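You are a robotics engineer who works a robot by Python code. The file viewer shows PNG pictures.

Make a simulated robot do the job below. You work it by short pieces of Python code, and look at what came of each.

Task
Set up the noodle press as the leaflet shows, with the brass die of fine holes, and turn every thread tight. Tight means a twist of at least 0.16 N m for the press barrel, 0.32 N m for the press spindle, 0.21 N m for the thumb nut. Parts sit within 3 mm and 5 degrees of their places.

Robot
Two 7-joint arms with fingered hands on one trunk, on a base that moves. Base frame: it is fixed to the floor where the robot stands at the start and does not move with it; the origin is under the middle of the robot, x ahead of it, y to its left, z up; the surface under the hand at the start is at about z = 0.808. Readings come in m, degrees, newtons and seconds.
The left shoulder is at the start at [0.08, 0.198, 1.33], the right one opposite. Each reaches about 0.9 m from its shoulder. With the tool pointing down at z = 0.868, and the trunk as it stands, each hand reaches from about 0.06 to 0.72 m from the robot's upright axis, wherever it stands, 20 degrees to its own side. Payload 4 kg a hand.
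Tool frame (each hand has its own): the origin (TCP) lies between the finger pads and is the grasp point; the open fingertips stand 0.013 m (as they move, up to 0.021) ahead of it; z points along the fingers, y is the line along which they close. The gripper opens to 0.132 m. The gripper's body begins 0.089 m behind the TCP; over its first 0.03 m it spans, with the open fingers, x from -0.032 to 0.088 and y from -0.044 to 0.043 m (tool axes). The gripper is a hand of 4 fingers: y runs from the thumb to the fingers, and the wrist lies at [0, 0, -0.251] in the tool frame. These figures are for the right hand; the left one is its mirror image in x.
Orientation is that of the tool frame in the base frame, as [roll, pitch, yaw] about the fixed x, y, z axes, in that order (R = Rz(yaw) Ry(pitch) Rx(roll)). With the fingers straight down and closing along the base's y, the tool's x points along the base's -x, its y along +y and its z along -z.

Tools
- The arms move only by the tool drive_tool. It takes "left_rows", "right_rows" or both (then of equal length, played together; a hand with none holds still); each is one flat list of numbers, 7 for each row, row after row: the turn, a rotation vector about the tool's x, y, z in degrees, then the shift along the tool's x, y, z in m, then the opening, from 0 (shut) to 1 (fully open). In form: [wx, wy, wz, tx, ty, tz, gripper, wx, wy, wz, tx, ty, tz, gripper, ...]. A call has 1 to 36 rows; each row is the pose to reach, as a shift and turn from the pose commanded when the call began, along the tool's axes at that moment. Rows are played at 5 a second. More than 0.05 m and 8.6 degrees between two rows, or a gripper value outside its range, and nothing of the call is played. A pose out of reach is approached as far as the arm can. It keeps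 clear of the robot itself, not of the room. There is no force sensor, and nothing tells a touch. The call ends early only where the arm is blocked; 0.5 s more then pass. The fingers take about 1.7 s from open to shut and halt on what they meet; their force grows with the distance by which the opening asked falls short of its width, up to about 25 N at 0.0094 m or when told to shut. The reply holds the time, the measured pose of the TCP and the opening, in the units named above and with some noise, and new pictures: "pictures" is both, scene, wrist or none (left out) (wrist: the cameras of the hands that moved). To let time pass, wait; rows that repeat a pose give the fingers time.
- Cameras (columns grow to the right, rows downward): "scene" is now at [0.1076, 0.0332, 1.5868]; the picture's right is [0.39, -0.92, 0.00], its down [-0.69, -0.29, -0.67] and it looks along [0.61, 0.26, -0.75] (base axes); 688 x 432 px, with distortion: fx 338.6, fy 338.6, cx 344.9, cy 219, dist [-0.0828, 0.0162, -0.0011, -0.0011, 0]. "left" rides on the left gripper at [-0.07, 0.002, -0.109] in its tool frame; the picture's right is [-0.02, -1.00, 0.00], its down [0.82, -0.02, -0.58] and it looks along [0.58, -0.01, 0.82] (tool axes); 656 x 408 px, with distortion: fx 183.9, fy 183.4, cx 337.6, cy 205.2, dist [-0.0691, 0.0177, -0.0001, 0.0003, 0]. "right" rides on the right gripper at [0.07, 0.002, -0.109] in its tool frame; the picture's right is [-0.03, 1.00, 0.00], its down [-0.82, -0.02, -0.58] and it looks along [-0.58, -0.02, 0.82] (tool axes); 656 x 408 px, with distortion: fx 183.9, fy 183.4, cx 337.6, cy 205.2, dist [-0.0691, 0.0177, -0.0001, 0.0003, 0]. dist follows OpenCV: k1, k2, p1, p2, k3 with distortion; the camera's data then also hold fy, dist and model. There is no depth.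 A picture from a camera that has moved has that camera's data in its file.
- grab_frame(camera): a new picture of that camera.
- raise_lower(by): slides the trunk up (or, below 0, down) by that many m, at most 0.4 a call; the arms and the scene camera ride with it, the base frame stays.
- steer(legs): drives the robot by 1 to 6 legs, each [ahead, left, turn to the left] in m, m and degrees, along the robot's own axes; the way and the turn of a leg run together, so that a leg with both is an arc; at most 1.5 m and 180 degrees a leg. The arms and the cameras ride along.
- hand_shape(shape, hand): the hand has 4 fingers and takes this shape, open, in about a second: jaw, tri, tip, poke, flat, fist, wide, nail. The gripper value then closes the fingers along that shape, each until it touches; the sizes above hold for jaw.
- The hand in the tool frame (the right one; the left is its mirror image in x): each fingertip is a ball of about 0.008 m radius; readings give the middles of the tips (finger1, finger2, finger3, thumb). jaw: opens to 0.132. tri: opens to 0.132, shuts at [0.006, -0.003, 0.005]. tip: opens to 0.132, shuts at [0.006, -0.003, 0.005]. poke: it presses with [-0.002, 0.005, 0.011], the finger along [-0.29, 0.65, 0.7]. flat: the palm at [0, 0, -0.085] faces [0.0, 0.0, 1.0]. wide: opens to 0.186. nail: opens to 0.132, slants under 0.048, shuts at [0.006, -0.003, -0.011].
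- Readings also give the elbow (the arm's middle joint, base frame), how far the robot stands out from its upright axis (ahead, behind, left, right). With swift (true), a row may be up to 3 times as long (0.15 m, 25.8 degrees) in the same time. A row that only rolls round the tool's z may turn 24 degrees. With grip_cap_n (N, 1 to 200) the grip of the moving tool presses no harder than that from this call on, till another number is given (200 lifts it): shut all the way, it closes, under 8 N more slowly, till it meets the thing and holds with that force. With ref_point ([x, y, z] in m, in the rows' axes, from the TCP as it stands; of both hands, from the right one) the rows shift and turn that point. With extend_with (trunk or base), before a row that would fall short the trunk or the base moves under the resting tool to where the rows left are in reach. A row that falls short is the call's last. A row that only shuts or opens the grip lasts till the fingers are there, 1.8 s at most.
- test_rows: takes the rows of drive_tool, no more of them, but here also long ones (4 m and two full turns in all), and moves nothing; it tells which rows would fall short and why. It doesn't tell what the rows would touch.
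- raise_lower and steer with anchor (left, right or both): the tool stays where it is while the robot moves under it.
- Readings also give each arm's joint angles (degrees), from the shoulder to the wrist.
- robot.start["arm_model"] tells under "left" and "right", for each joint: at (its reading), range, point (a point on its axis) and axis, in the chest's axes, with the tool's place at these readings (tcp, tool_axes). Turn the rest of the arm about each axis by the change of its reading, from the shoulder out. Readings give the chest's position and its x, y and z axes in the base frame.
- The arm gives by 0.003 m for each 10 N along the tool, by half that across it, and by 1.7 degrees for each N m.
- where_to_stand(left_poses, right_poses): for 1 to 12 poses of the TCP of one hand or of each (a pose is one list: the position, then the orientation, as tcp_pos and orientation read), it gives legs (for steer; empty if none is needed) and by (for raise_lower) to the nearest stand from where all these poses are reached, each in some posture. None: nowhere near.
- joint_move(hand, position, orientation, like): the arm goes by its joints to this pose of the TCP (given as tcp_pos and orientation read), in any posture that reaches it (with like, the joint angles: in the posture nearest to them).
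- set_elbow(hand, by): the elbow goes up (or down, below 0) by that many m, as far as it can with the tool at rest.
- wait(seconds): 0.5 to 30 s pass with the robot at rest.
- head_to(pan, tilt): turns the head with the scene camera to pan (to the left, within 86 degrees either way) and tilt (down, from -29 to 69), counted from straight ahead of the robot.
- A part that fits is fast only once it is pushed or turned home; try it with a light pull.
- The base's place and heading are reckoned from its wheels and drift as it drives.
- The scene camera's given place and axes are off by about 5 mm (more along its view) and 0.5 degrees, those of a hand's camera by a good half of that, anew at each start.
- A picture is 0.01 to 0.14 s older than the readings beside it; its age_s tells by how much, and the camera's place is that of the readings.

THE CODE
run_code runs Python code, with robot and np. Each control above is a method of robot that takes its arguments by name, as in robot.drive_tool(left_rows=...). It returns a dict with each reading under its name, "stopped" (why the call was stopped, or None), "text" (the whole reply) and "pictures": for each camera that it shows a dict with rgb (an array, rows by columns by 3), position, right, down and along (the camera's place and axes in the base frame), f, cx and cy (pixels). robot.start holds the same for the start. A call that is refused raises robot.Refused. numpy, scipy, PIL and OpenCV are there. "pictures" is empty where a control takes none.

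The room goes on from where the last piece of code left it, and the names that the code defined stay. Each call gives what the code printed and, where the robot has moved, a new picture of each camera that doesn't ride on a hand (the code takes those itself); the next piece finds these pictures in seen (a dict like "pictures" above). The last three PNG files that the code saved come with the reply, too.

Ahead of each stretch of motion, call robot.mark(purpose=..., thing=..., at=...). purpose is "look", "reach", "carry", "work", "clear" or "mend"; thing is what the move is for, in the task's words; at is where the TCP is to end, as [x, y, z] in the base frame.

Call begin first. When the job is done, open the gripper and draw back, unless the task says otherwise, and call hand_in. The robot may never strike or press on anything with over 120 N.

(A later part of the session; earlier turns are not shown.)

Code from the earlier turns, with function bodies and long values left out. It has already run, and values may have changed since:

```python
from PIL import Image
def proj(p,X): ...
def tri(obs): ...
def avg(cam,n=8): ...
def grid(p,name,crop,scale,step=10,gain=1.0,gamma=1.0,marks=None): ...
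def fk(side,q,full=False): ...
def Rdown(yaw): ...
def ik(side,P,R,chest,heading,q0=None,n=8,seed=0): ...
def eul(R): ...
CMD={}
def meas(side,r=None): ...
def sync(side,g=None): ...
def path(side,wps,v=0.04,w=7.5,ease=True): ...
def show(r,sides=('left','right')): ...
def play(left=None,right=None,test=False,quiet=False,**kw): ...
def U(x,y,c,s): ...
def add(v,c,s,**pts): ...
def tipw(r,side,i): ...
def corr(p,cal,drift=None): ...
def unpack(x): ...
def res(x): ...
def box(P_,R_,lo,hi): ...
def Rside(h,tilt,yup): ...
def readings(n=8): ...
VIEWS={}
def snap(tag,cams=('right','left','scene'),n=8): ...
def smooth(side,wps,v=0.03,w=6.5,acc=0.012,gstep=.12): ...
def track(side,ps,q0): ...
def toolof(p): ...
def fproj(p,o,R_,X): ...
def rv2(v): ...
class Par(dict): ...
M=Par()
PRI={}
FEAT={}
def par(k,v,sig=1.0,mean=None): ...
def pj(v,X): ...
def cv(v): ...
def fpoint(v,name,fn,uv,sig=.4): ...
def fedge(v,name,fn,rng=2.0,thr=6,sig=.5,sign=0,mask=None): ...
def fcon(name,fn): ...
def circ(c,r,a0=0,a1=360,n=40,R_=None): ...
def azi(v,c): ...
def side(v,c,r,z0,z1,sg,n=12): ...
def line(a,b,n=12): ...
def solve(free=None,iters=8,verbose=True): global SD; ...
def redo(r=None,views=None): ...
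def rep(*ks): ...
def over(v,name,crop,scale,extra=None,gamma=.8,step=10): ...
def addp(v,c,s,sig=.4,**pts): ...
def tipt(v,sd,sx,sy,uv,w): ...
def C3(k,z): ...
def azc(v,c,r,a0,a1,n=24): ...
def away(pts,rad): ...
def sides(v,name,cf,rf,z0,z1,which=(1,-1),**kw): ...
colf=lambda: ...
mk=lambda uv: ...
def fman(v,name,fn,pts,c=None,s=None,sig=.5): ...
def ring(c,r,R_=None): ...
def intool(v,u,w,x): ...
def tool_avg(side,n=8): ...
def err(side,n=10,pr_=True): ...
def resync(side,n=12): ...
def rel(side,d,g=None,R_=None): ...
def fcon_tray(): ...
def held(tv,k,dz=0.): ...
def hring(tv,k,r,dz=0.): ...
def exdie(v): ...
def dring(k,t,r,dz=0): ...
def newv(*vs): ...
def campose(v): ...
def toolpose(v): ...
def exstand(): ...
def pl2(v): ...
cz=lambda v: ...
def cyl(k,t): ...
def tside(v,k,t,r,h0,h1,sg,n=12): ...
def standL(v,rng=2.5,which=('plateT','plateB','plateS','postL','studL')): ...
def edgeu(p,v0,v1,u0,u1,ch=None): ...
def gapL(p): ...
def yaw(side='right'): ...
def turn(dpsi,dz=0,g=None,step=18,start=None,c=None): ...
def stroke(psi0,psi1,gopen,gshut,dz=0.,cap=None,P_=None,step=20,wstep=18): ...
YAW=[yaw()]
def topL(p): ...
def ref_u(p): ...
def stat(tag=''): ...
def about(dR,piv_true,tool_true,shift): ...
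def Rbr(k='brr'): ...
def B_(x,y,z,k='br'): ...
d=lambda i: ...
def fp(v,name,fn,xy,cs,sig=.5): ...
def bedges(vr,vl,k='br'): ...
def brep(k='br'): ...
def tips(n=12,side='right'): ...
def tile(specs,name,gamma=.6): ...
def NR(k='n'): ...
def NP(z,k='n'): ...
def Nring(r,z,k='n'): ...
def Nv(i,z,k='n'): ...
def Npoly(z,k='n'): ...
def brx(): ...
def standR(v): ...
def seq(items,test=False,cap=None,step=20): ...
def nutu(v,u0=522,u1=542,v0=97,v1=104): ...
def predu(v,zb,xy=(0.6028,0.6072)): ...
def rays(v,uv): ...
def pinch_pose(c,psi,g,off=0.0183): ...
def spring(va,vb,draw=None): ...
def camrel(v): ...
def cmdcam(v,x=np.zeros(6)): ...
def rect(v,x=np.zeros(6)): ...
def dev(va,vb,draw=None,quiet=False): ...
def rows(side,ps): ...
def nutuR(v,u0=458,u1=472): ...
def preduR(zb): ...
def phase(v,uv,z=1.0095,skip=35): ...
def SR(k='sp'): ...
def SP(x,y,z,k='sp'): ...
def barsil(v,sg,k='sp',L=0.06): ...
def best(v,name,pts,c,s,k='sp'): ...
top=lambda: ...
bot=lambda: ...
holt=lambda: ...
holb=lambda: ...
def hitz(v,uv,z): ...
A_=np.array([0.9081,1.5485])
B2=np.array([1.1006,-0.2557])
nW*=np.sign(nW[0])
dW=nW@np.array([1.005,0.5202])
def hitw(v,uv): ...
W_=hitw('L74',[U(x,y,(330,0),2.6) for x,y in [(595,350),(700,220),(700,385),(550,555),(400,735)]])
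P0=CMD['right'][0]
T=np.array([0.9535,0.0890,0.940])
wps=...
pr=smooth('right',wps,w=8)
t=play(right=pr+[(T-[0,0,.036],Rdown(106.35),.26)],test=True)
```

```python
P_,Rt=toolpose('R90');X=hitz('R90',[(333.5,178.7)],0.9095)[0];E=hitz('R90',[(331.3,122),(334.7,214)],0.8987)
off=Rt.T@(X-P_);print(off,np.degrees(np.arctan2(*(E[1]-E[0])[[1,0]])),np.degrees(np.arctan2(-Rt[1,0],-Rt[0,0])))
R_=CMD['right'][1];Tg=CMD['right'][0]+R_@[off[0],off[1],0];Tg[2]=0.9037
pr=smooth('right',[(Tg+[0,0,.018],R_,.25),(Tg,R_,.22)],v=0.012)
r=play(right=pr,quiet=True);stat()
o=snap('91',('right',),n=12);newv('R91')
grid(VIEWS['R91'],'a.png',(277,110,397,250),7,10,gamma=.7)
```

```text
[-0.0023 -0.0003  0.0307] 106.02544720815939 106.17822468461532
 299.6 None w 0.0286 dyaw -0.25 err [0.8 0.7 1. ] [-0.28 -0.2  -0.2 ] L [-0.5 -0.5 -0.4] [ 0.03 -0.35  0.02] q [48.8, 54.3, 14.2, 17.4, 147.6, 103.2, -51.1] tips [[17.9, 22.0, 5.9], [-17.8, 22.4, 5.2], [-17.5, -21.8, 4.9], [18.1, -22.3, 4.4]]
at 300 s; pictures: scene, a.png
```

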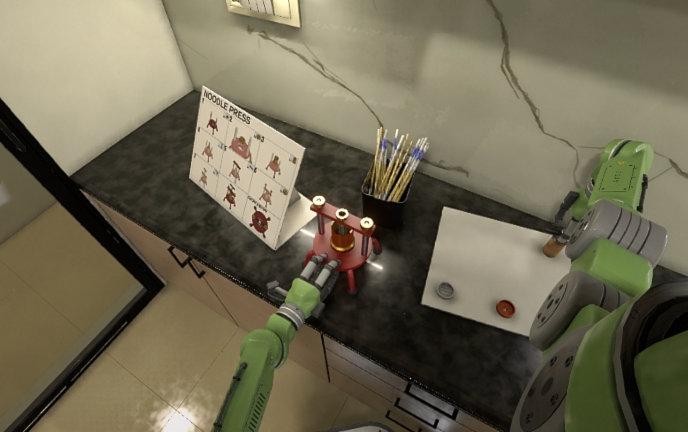

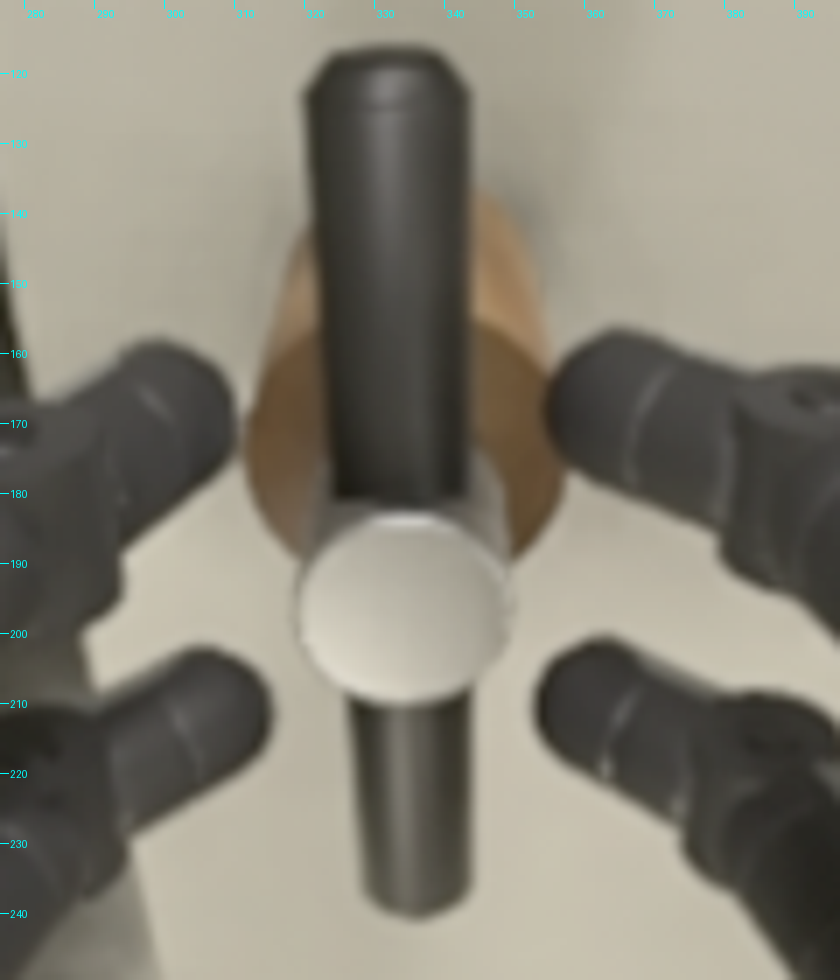

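```python
R_=CMD['right'][1];dv=R_@np.array([0.001,0.0005,0.0008])
a=rel('right',dv,0.)
r=play(right=[rel('right',dv,.17),a]+[a]*3,quiet=True,grip_cap_n=20);stat()
o=snap('92',('right',),n=12);newv('R92')
grid(VIEWS['R92'],'a.png',(277,110,397,250),7,10,gamma=.7)
```

```text
301.2 None w 0.0162 dyaw -0.15 err [ 0.6  0.1 -1.4] [-0.29 -0.17 -0.13] L [-0.5 -0.5 -0.4] [ 0.03 -0.34  0.02] q [48.9, 54.7, 13.5, 17.3, 147.8, 102.8, -51.0] tips [[17.6, 10.5, 4.1], [-18.3, 12.7, 2.7], [-17.5, -12.5, 3.6], [18.3, -13.5, 3.7]]
at 301 s; pictures: scene, a.png
```

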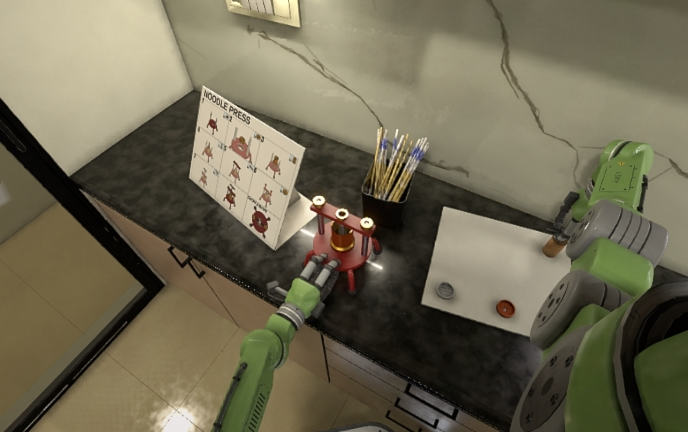

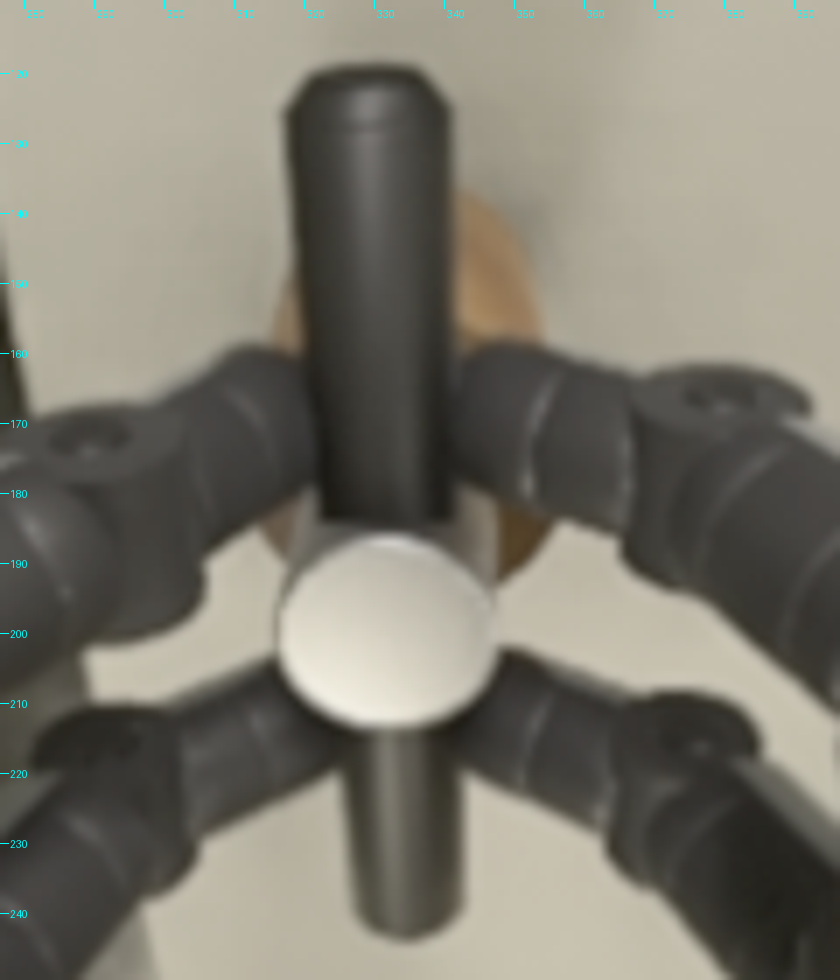

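```python
robot.mark(purpose='carry',thing='press spindle',at=[0.609,0.545,1.095])
pr=smooth('right',[rel('right',(0,0,0.025))],v=0.01)
r=play(right=pr,quiet=True);stat()
o=snap('93',n=8);newv('R93')
tile([('R92',(287,110,377,250),7),('R93',(287,110,377,250),7)],'a.png',gamma=.7)
tile([('L90',(325,235,385,275),12),('L93',(325,235,385,275),12)],'b.png',gamma=.7)
```

```text
302.6 None w 0.0162 dyaw -0.15 err [-0.3  0.9  1. ] [-0.21 -0.19 -0.2 ] L [-0.5 -0.5 -0.4] [ 0.03 -0.34  0.02] q [48.9, 50.8, 21.4, 17.6, 145.0, 108.7, -53.9] tips [[18.2, 12.4, 4.3], [-18.3, 12.7, 2.7], [-17.5, -12.5, 3.6], [18.3, -13.5, 3.7]]
at 303 s; pictures: scene, a.png, t.png, b.png
```

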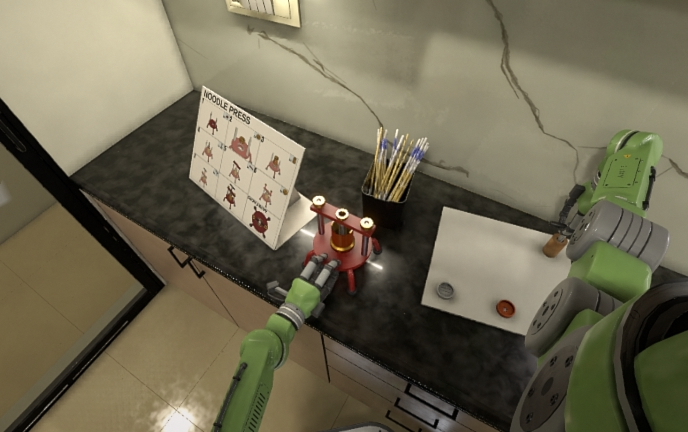

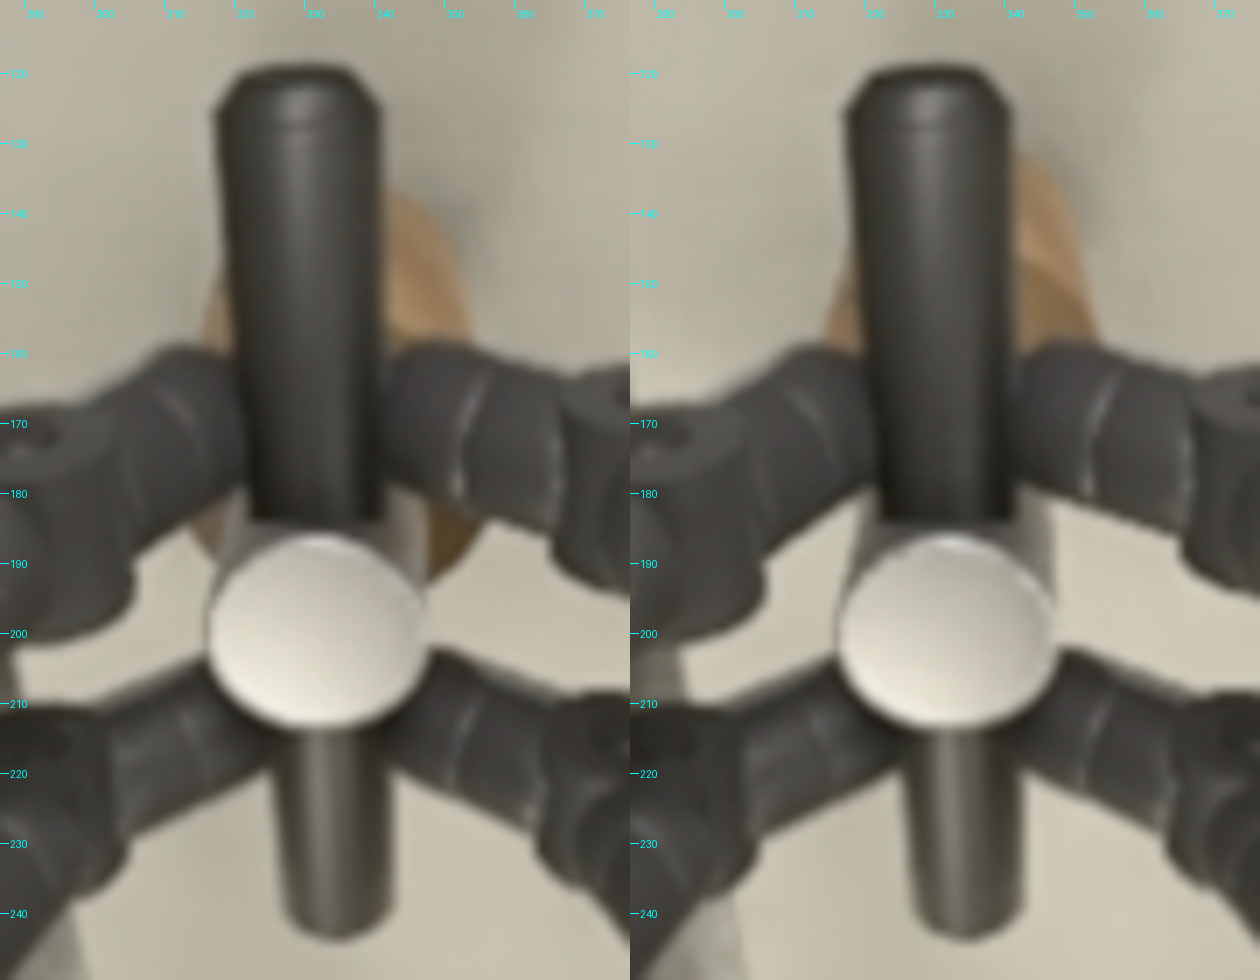

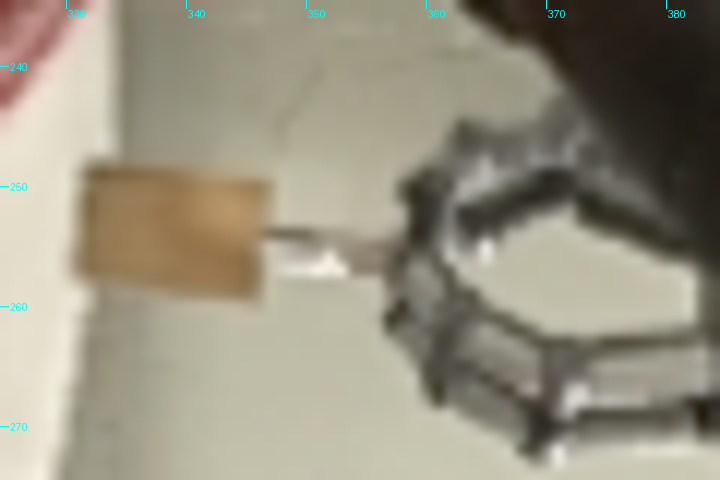

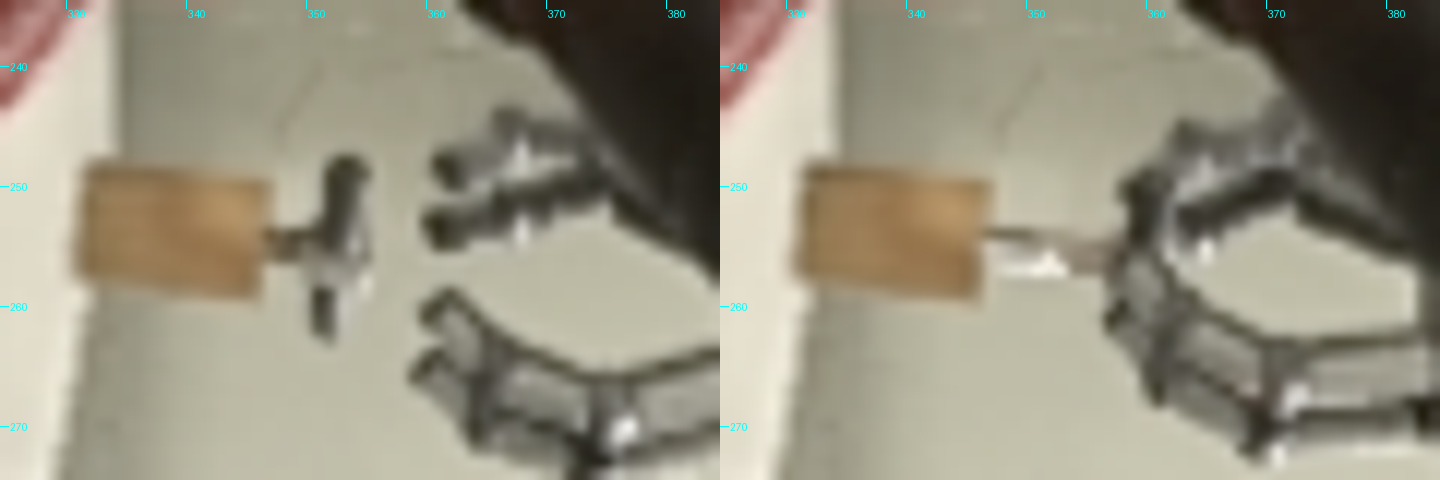

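```python
print(hitz('S90',[(429,142),(424,138),(412,135),(381,129)],1.02).round(3))
for uv in [(411,110),(411,122),(401,104),(403,131)]:
    o,dd=rays('L40',[uv]);print((o+dd[0]*(0.80-o[0])/dd[0,0]).round(3),end=' ')
P0,R0,_=CMD['right']
wps=[(P0+[0,0,0.05],R0,0.,.018),((0.915,0.13,1.02),Rdown(124),0.,.03),((0.74,0.37,1.072),Rdown(186),0.,.036),((0.66,0.49,1.092),Rdown(227),0.,.028),((0.6095,0.5455,1.102),Rdown(245),0.,.02)]
pr=smooth('right',wps,w=7.8);print(len(pr))
t=play(right=pr,test=True)
```

```text
[[0.92  0.492 1.02 ]
 [0.926 0.51  1.02 ]
 [0.918 0.542 1.02 ]
 [0.891 0.622 1.02 ]]
[0.8   0.593 0.976] [0.8   0.574 0.98 ] [0.8   0.602 0.957] [0.8   0.557 0.969] 24
every row is in reach
right fingertips at the last pose, as now bent (base frame): [[0.628, 0.557, 1.096], [0.613, 0.525, 1.097], [0.59, 0.535, 1.096], [0.605, 0.568, 1.096]]
at 303 s; pictures: scene
```

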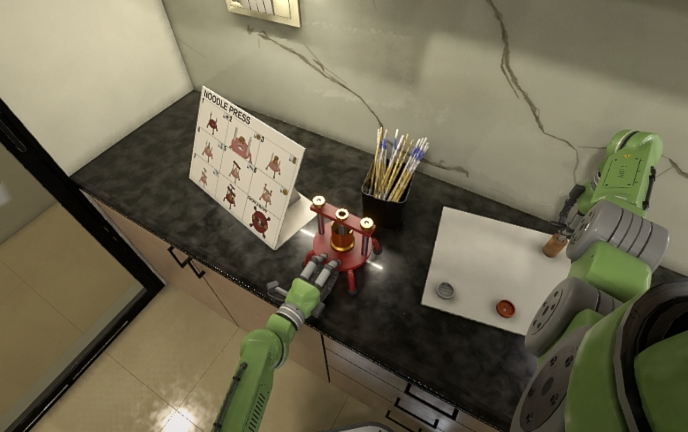

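```python
robot.mark(purpose='carry',thing='press spindle',at=[0.6095,0.5455,1.102])
r=play(right=pr,quiet=True);YAW[0]=245;stat()
o=snap('94',n=12);newv('R94','L94','S94')
grid(VIEWS['L94'],'a.png',(420,110,620,240),6,10,gamma=.7)
over('R94','b.png',(267,80,407,250),6,brx(),gamma=.7)
over('S94','c.png',(305,160,385,240),12,brx(),gamma=.7)
```

```text
308.5 None w 0.0156 dyaw 0.0 err [-2.4 -1.7 -2.9] [-0.15 -0.2   0.01] L [-0.6 -0.3 -0.4] [-0.07 -0.38 -0.03] q [-12.1, 17.8, 86.1, 10.6, 115.8, 152.6, -160.9] tips [[18.1, 11.8, 3.8], [-18.3, 12.7, 2.7], [-17.5, -11.7, 3.1], [18.3, -13.5, 3.7]]
at 308 s; pictures: scene, a.png, b.png, c.png
```

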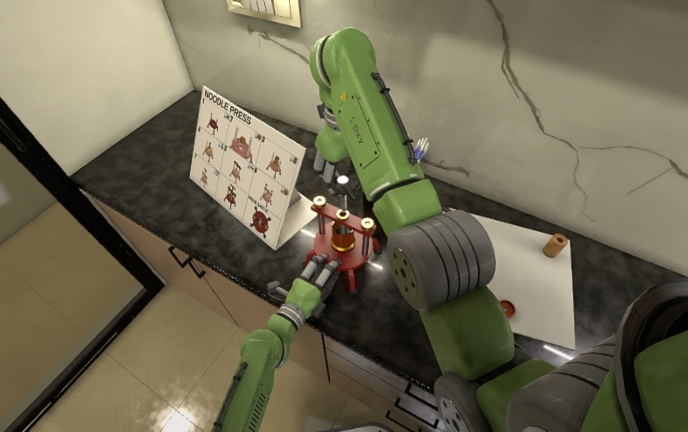

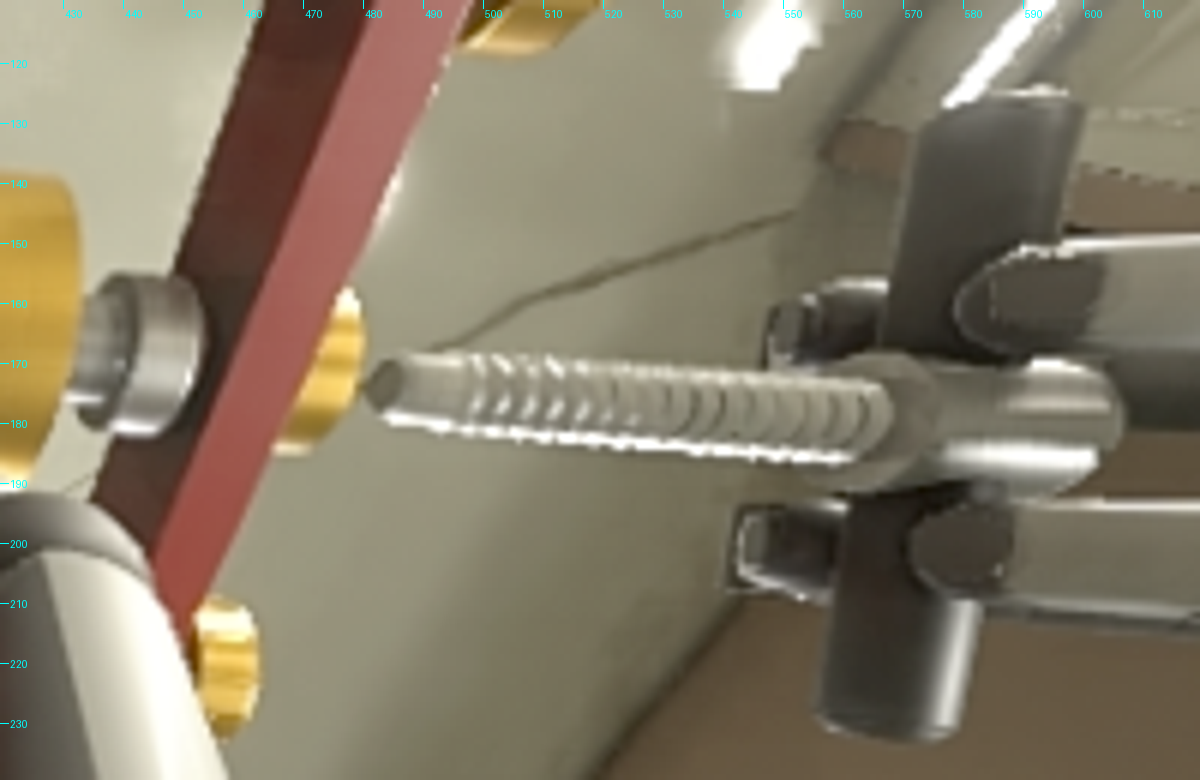

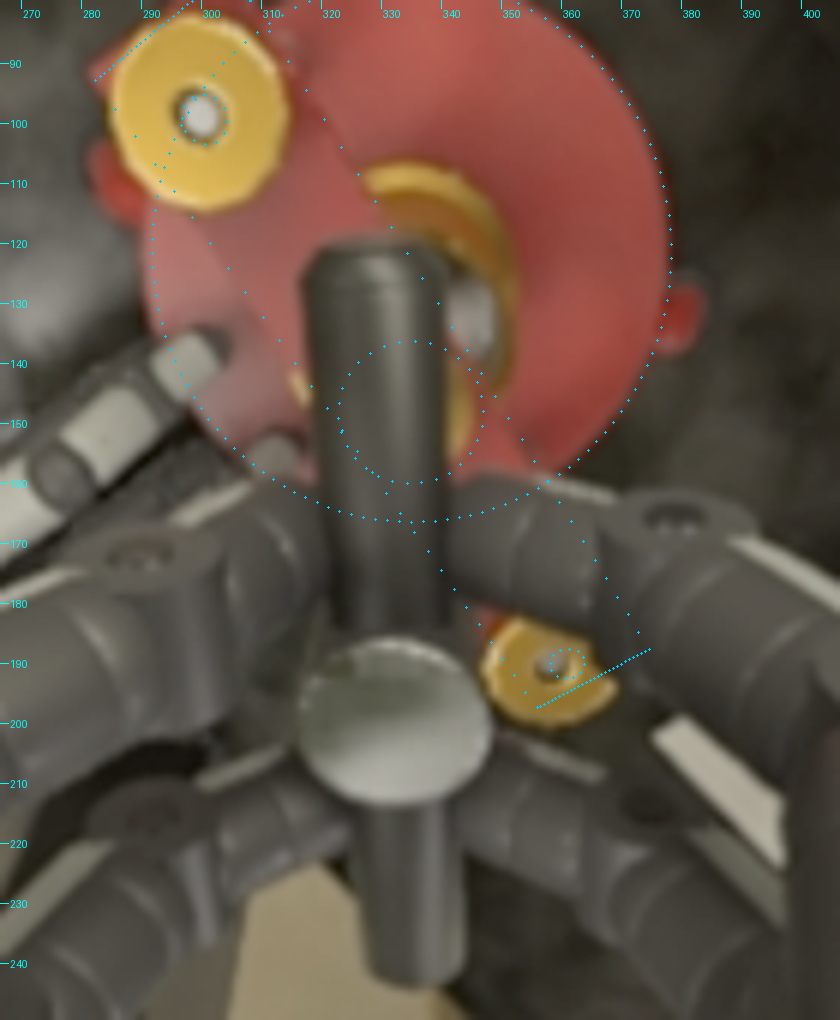

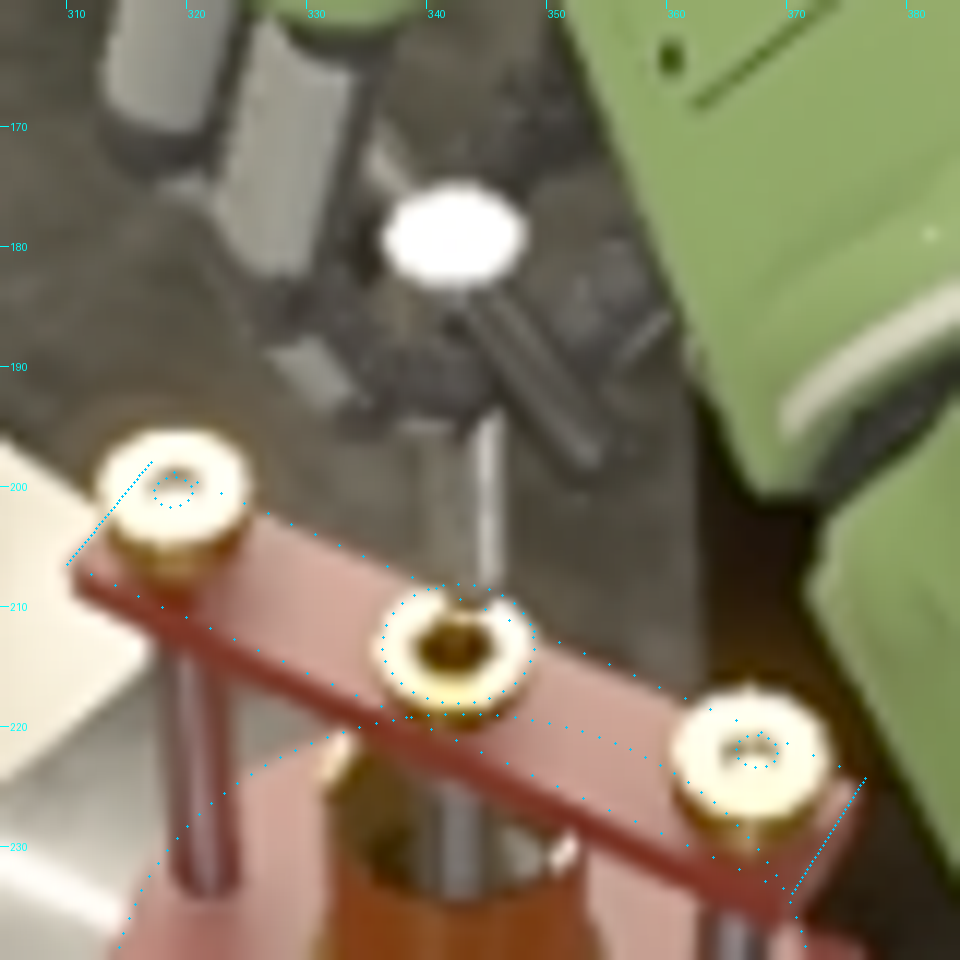

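```python
P94,R94_=toolpose('R94');print(P94)
par('q',P94+[0,0,.006],0.005);par('qt',[0,0],.04);par('qh',[np.radians(65)],.05);par('qd',[0.092,0.0066],[.004,.0008]);par('bo',M['bossc'][:2],.002)
M['pvL94']=M['pvL74'].copy();PRI['pvL94']=(M['pvL74'].copy(),np.array([.001]*3+[.001]*3));PRI['pvR94']=(np.zeros(6),np.array([.002]*3+[.0012]*3))
def shaftsil(v,sg,k,z0,z1,r):
    a=SR(k)[:,2];c=SP(0,0,(z0+z1)/2,k);o=campose(v)[0];w=o-c;w-=a*(w@a);D=np.linalg.norm(w);w/=D;n=np.cross(a,w)
    off=r*(w*r/D+sg*n*np.sqrt(1-(r/D)**2));return line(SP(0,0,z0,k)+off,SP(0,0,z1,k)+off,30)
def fsil(v,name,pts,c,s,k,z0,z1,rf,sig=.4):
    e=np.array([U(x,y,c,s) for x,y in pts]);ds=[np.linalg.norm(e[:,None]-pj(v,shaftsil(v,sg,k,z0,z1,rf()))[None],axis=2).min(1).mean() for sg in (1,-1)];sg=(1,-1)[int(np.argmin(ds))]
    fman(v,name,lambda:shaftsil(v,sg,k,z0,z1,rf()),pts,c,s,sig=sig)
grid(VIEWS['L94'],'a.png',(455,150,575,195),12,5,gamma=.9)
grid(VIEWS['S94'],'b.png',(327,188,357,222),28,5,gamma=.8)
```

```text
[0.6071 0.5438 1.0991]
at 308 s; pictures: a.png, b.png
```

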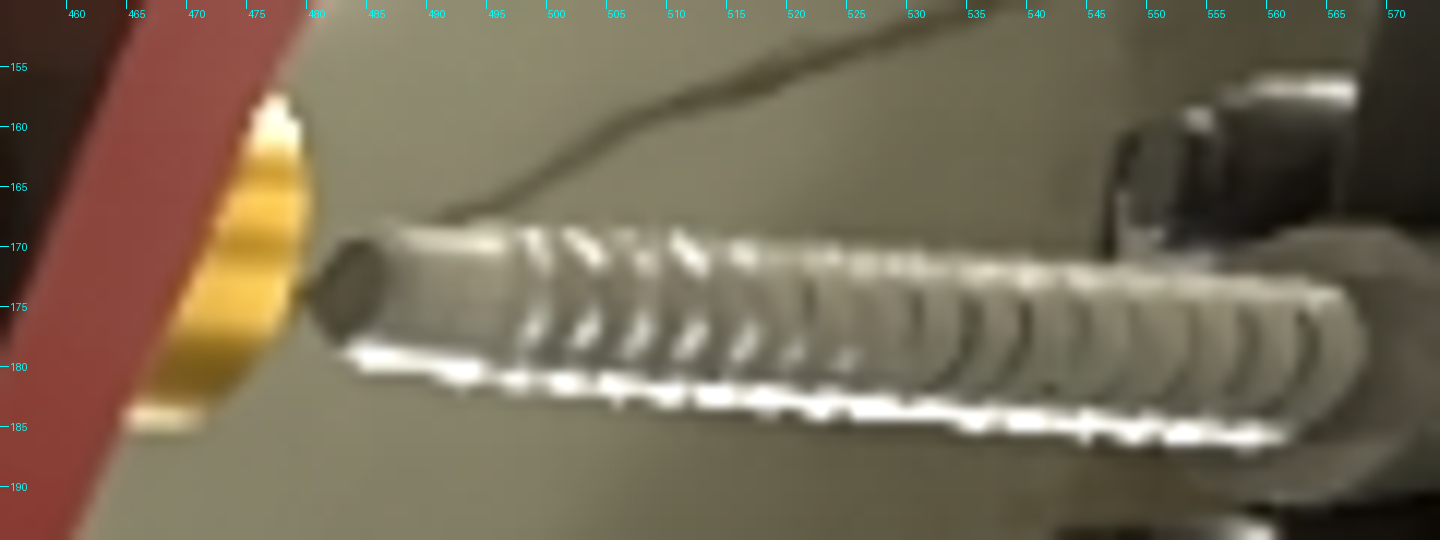

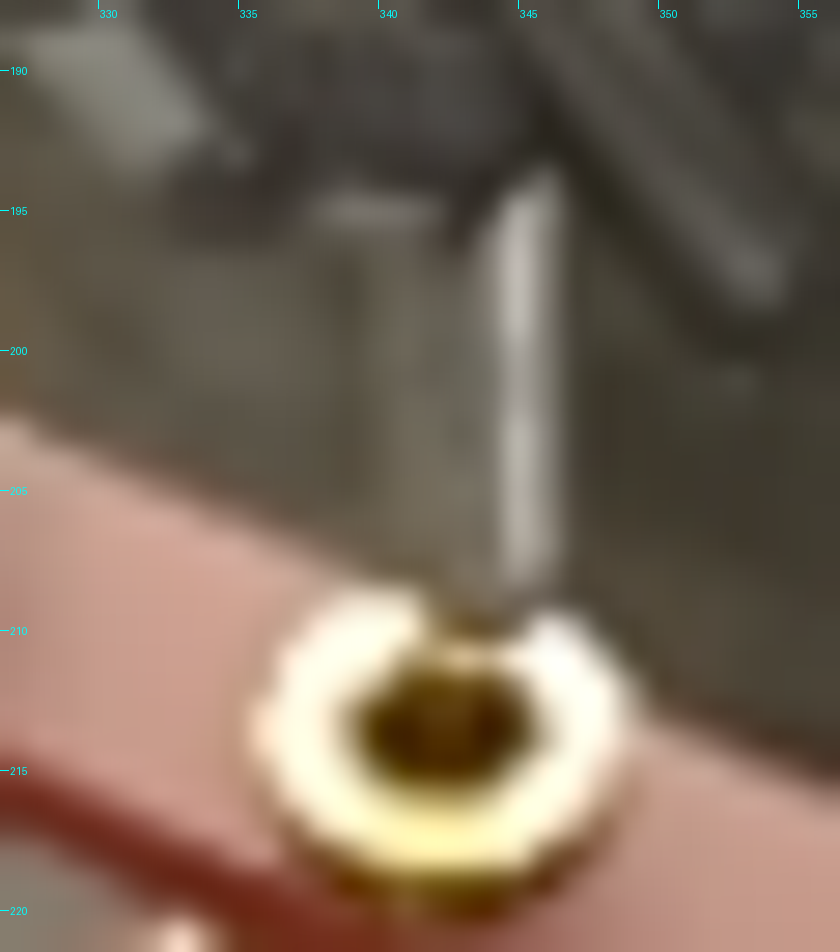

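```python
v='L94';c=(455,150);s=12
fp(v,'tip',lambda:SP(0,0,-M['qd'][0],'q'),(349,291),(c,s),.3)
fsil(v,'sh1',[(540,226),(760,237),(1000,256),(1300,280)],c,s,'q',-.09,-.02,lambda:M['qd'][1])
fsil(v,'sh2',[(520,392),(760,410),(1000,430),(1260,449)],c,s,'q',-.09,-.02,lambda:M['qd'][1])
fman(v,'hubb',lambda:ring(SP(0,0,-M['spd'][1],'q'),M['spd'][0],SR('q')),[(1350,226),(1270,245),(1280,502),(1200,480),(1380,470),(1420,255)],c,s,sig=.7)
fman(v,'boss',lambda:ring(np.r_[M['bo'],1.0014],.0141),[(285,95),(305,140),(311,200),(298,290),(265,365),(205,422)],c,s,sig=.4)
standL('L94',which=('plateB','plateS','postL'))
v='S94';c=(327,188);s=28
PRI['pvS94']=(np.zeros(6),np.array([.001]*6))
fp(v,'boss',lambda:np.r_[M['bo'],1.0014],(443,722),(c,s),.15)
fp(v,'hub',lambda:M['q'],(453,235),((305,160),12),.15)
FEAT[(v,'tip')]=dict(v=v,res=lambda:(pj('S94',SP(0,0,-M['qd'][0]+.002,'q'))[0,:1]-343.45)/.25,pts=np.array([[343.45,209]]),model=lambda:pj('S94',SP(0,0,-M['qd'][0],'q')),sig=.25)
v='R94';c=(267,80);s=6
fp(v,'hub',lambda:M['q'],(395,721),(c,s),.4)
par('ax',[np.radians(97.3),0.0617],[.02,.001])
def nutc(sg): return np.r_[M['bo']+sg*M['ax'][1]*np.array([np.cos(M['ax'][0]),np.sin(M['ax'][0])]),1.0095]
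fp(v,'nL',lambda:nutc(1),(200,113),(c,s),.4);fp(v,'nR',lambda:nutc(-1),(552,669),(c,s),.4)
fp('S94','nL',lambda:nutc(1),(176,487),((305,160),12),.2);fp('S94','nR',lambda:nutc(-1),(751,752),((305,160),12),.2)
fedge('R94','plateT',lambda:circ(C3('col',M['plate'][0]),M['plate'][2],0,360,120),3,8,mask=lambda uv:(uv[:,0]>352)&((uv[:,1]<122)|(uv[:,1]>141))&(uv[:,1]<155))
solve(['q','qt','qd','bo','ax','pvL94','pvR94','pvS94'],iters=20);rep('q','qt','qd','bo','ax','pvL94','pvR94','pvS94');print(np.degrees(M['qt']))
tip=SP(0,0,-M['qd'][0],'q');print('tip',tip,'to boss',(M['bo']-tip[:2])*1000)
over('L94','a.png',(455,150,575,195),12,gamma=.9)
```

```text
bad: [(('L94', 'postL-1'), 1.36)]
q [0.6084 0.5455 1.1094] +- [0.41 0.27 0.41]
qt [-0.0196 -0.0102] +- [3.82 8.49]
qd [0.0943 0.0067] +- [0.61 0.13]
bo [0.6081 0.5456] +- [0.33 0.25]
ax [1.6603 0.0617] +- [4.19 0.26]
pvL94 [ 0.0004  0.0003 -0.0004  0.0008 -0.0022  0.0025] +- [0.98 0.93 0.89 0.17 0.21 0.19]
pvR94 [-0.0003  0.0006 -0.0007  0.0008  0.0006  0.0005] +- [1.64 1.67 1.84 0.5  0.47 0.77]
pvS94 [-0.     -0.0001  0.0001 -0.0001  0.0002  0.    ] +- [0.81 0.82 0.98 0.62 0.62 0.98]
[-1.124 -0.582]
tip [0.6094 0.5437 1.0152] to boss [-1.2749  1.9473]
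at 308 s; pictures: a.png
```

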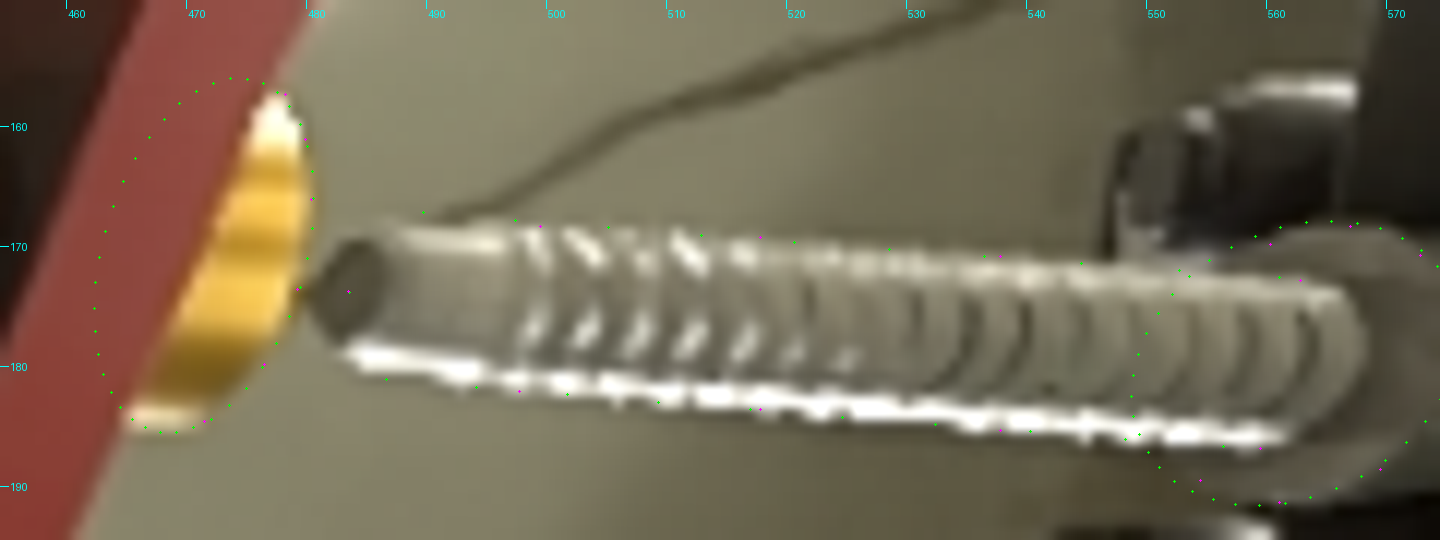

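```python
robot.mark(purpose='carry',thing='press spindle',at=[0.609,0.546,1.075])
pr=[rel('right',(-0.0006,0.001,-0.003)),rel('right',(-0.001,0.0015,-0.009)),rel('right',(-0.001,0.0015,-0.015)),rel('right',(-0.0007,0.001,-0.020)),rel('right',(-0.0005,0.0007,-0.023))]
r=play(right=pr,quiet=True);stat()
o=snap('95',n=12);newv('R95','L95','S95')
grid(VIEWS['L95'],'a.png',(420,110,620,240),6,10,gamma=.7)
tile([('R94',(297,160,367,250),7),('R95',(297,160,367,250),7)],'b.png')
def hubu(v,u0,u1): return round(edgeu(VIEWS[v],175,181,u0,u1),2)
def spz(v):
    "height of the spindle's hub top, from the handle's and hub's outline in the left camera"
    pass
print(pj('L94',np.array([SP(0,0,0,'q')+[0,0,-z] for z in (0,.023,.03)])))
```

```text
309.7 None w 0.0152 dyaw 0.0 err [-1.8 -1.6  0.2] [-0.01  0.03  0.02] L [-0.7 -0.3 -0.4] [-0.07 -0.39 -0.02] q [-12.1, 15.2, 83.6, 14.7, 118.1, 150.0, -158.6] tips [[18.1, 11.8, 3.8], [-17.8, 12.6, 3.9], [-17.5, -11.7, 3.1], [18.3, -13.5, 3.7]]
[[588.3122 181.6207]
 [561.1413 179.4856]
 [553.2783 178.8135]]
at 310 s; pictures: scene, a.png, t.png, b.png
```

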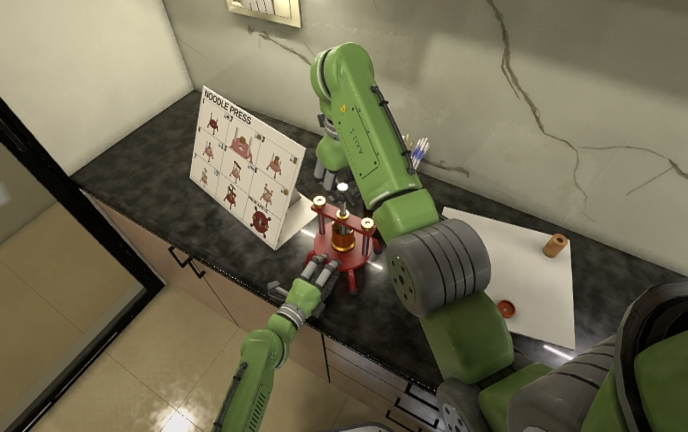

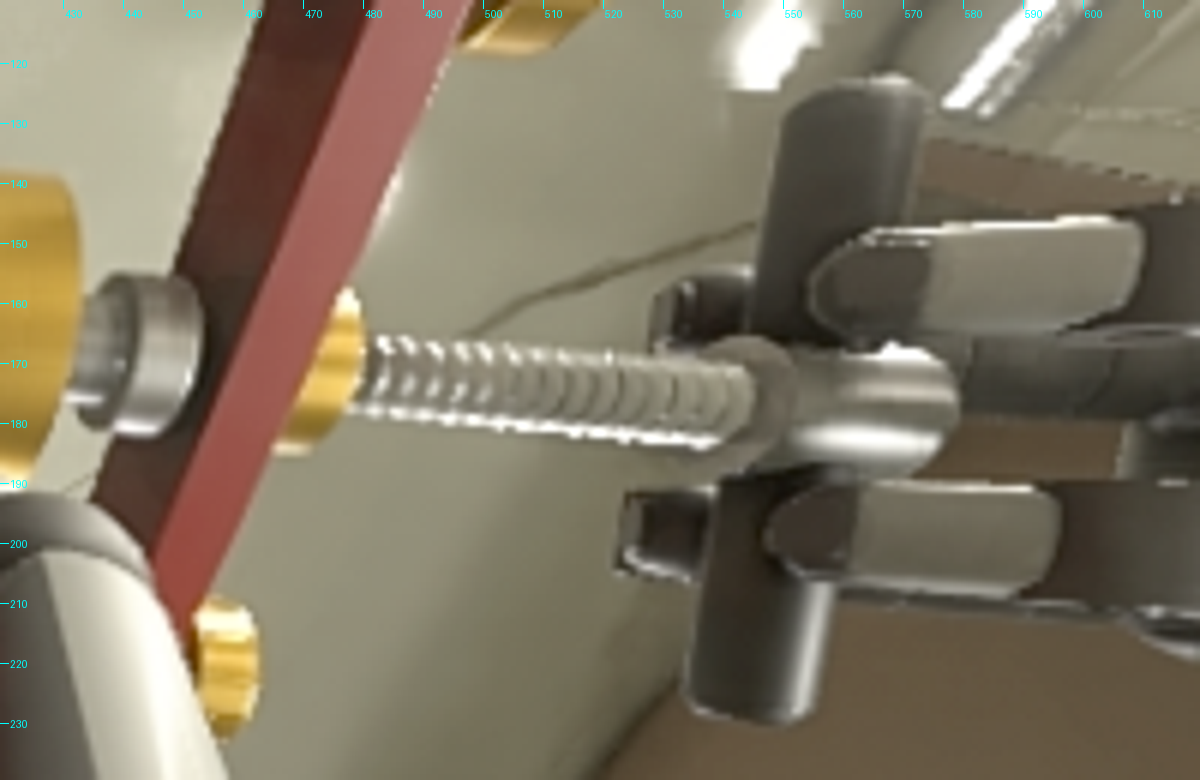

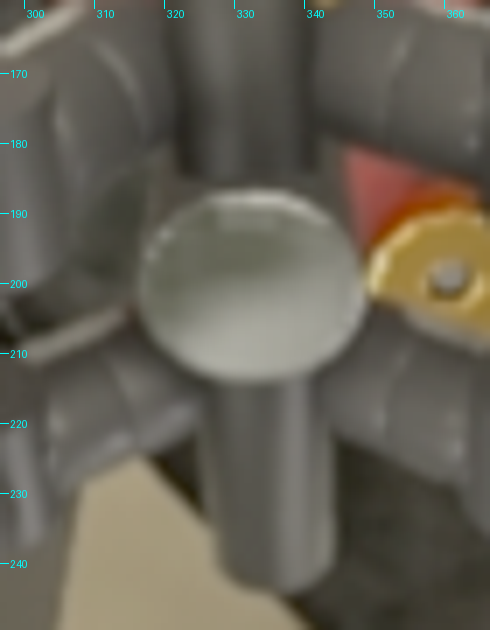

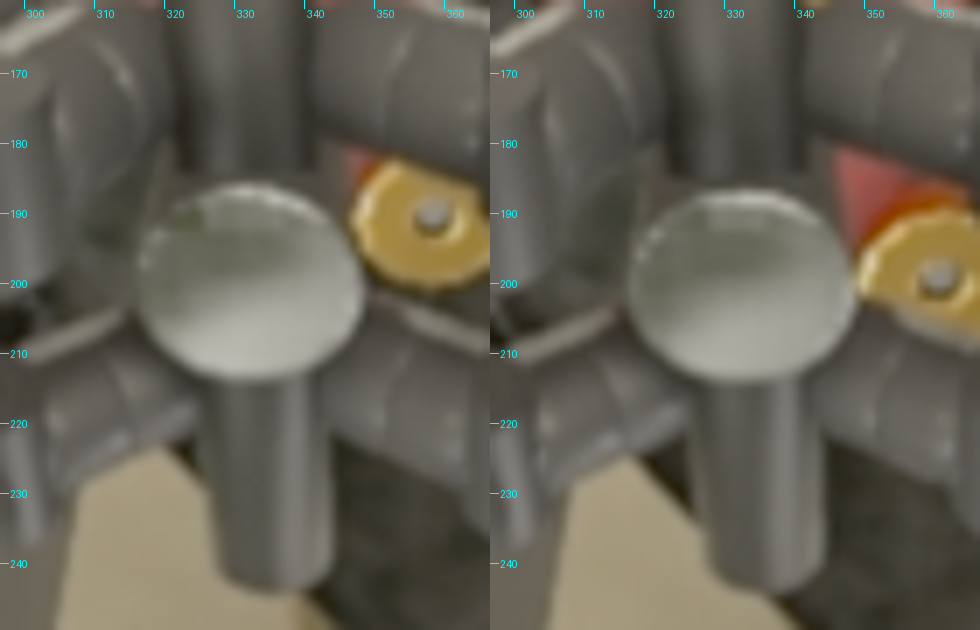

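```python
from scipy.optimize import brentq
def hubz(v,zg,xy=None,ref='L94'):
    "hub top height from its near top edge in the left camera"
    xy=M['bo'] if xy is None else xy
    def pu(z):
        uv=pj(ref,ring(np.r_[xy,z],0.011));i=uv[:,0].argmax();return uv[i]
    u,w=pu(zg);w=int(round(w));e=edgeu(VIEWS[v],w-1,w+1,u-4,u+4)
    sh=edgeu(VIEWS[v],110,135,470,492,np.array([1,0,0.]))-edgeu(VIEWS[ref],110,135,470,492,np.array([1,0,0.]))
    z=brentq(lambda z:pu(z)[0]-(e-sh),1.0,1.15);return round(z,5)
print(hubz('L94',1.109),hubz('L95',1.087))
r=play(right=[rel('right',(0,0,-0.0015)),rel('right',(0,0,-0.003))],quiet=True);stat()
o=snap('96',('left','right'),n=12);newv('R96','L96')
print(hubz('L96',1.085))
dev('R95','R96')
tile([('L95',(520,140,600,220),8),('L96',(520,140,600,220),8)],'a.png',gamma=.7)
tile([('R95',(297,160,367,250),7),('R96',(297,160,367,250),7)],'b.png')
```

```text
1.10921 1.08921
 310.3 None w 0.0151 dyaw -0.1 err [-1.5 -0.8  2.3] [ 0.08 -0.14 -0.08] L [-0.7 -0.4 -0.4] [-0.05 -0.4  -0.  ] q [-12.0, 15.3, 83.2, 15.1, 118.4, 149.8, -158.4] tips [[18.1, 11.8, 3.8], [-17.6, 12.9, 3.7], [-17.5, -11.7, 3.1], [18.3, -13.5, 3.7]]
1.08861
R95 R96 n 485 inl 384 deg [ 0.232 -0.066 -0.037] +- 0.007 mm [ 0.25 -0.04  2.68]
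at 310 s; pictures: scene, a.png, t.png, b.png
```

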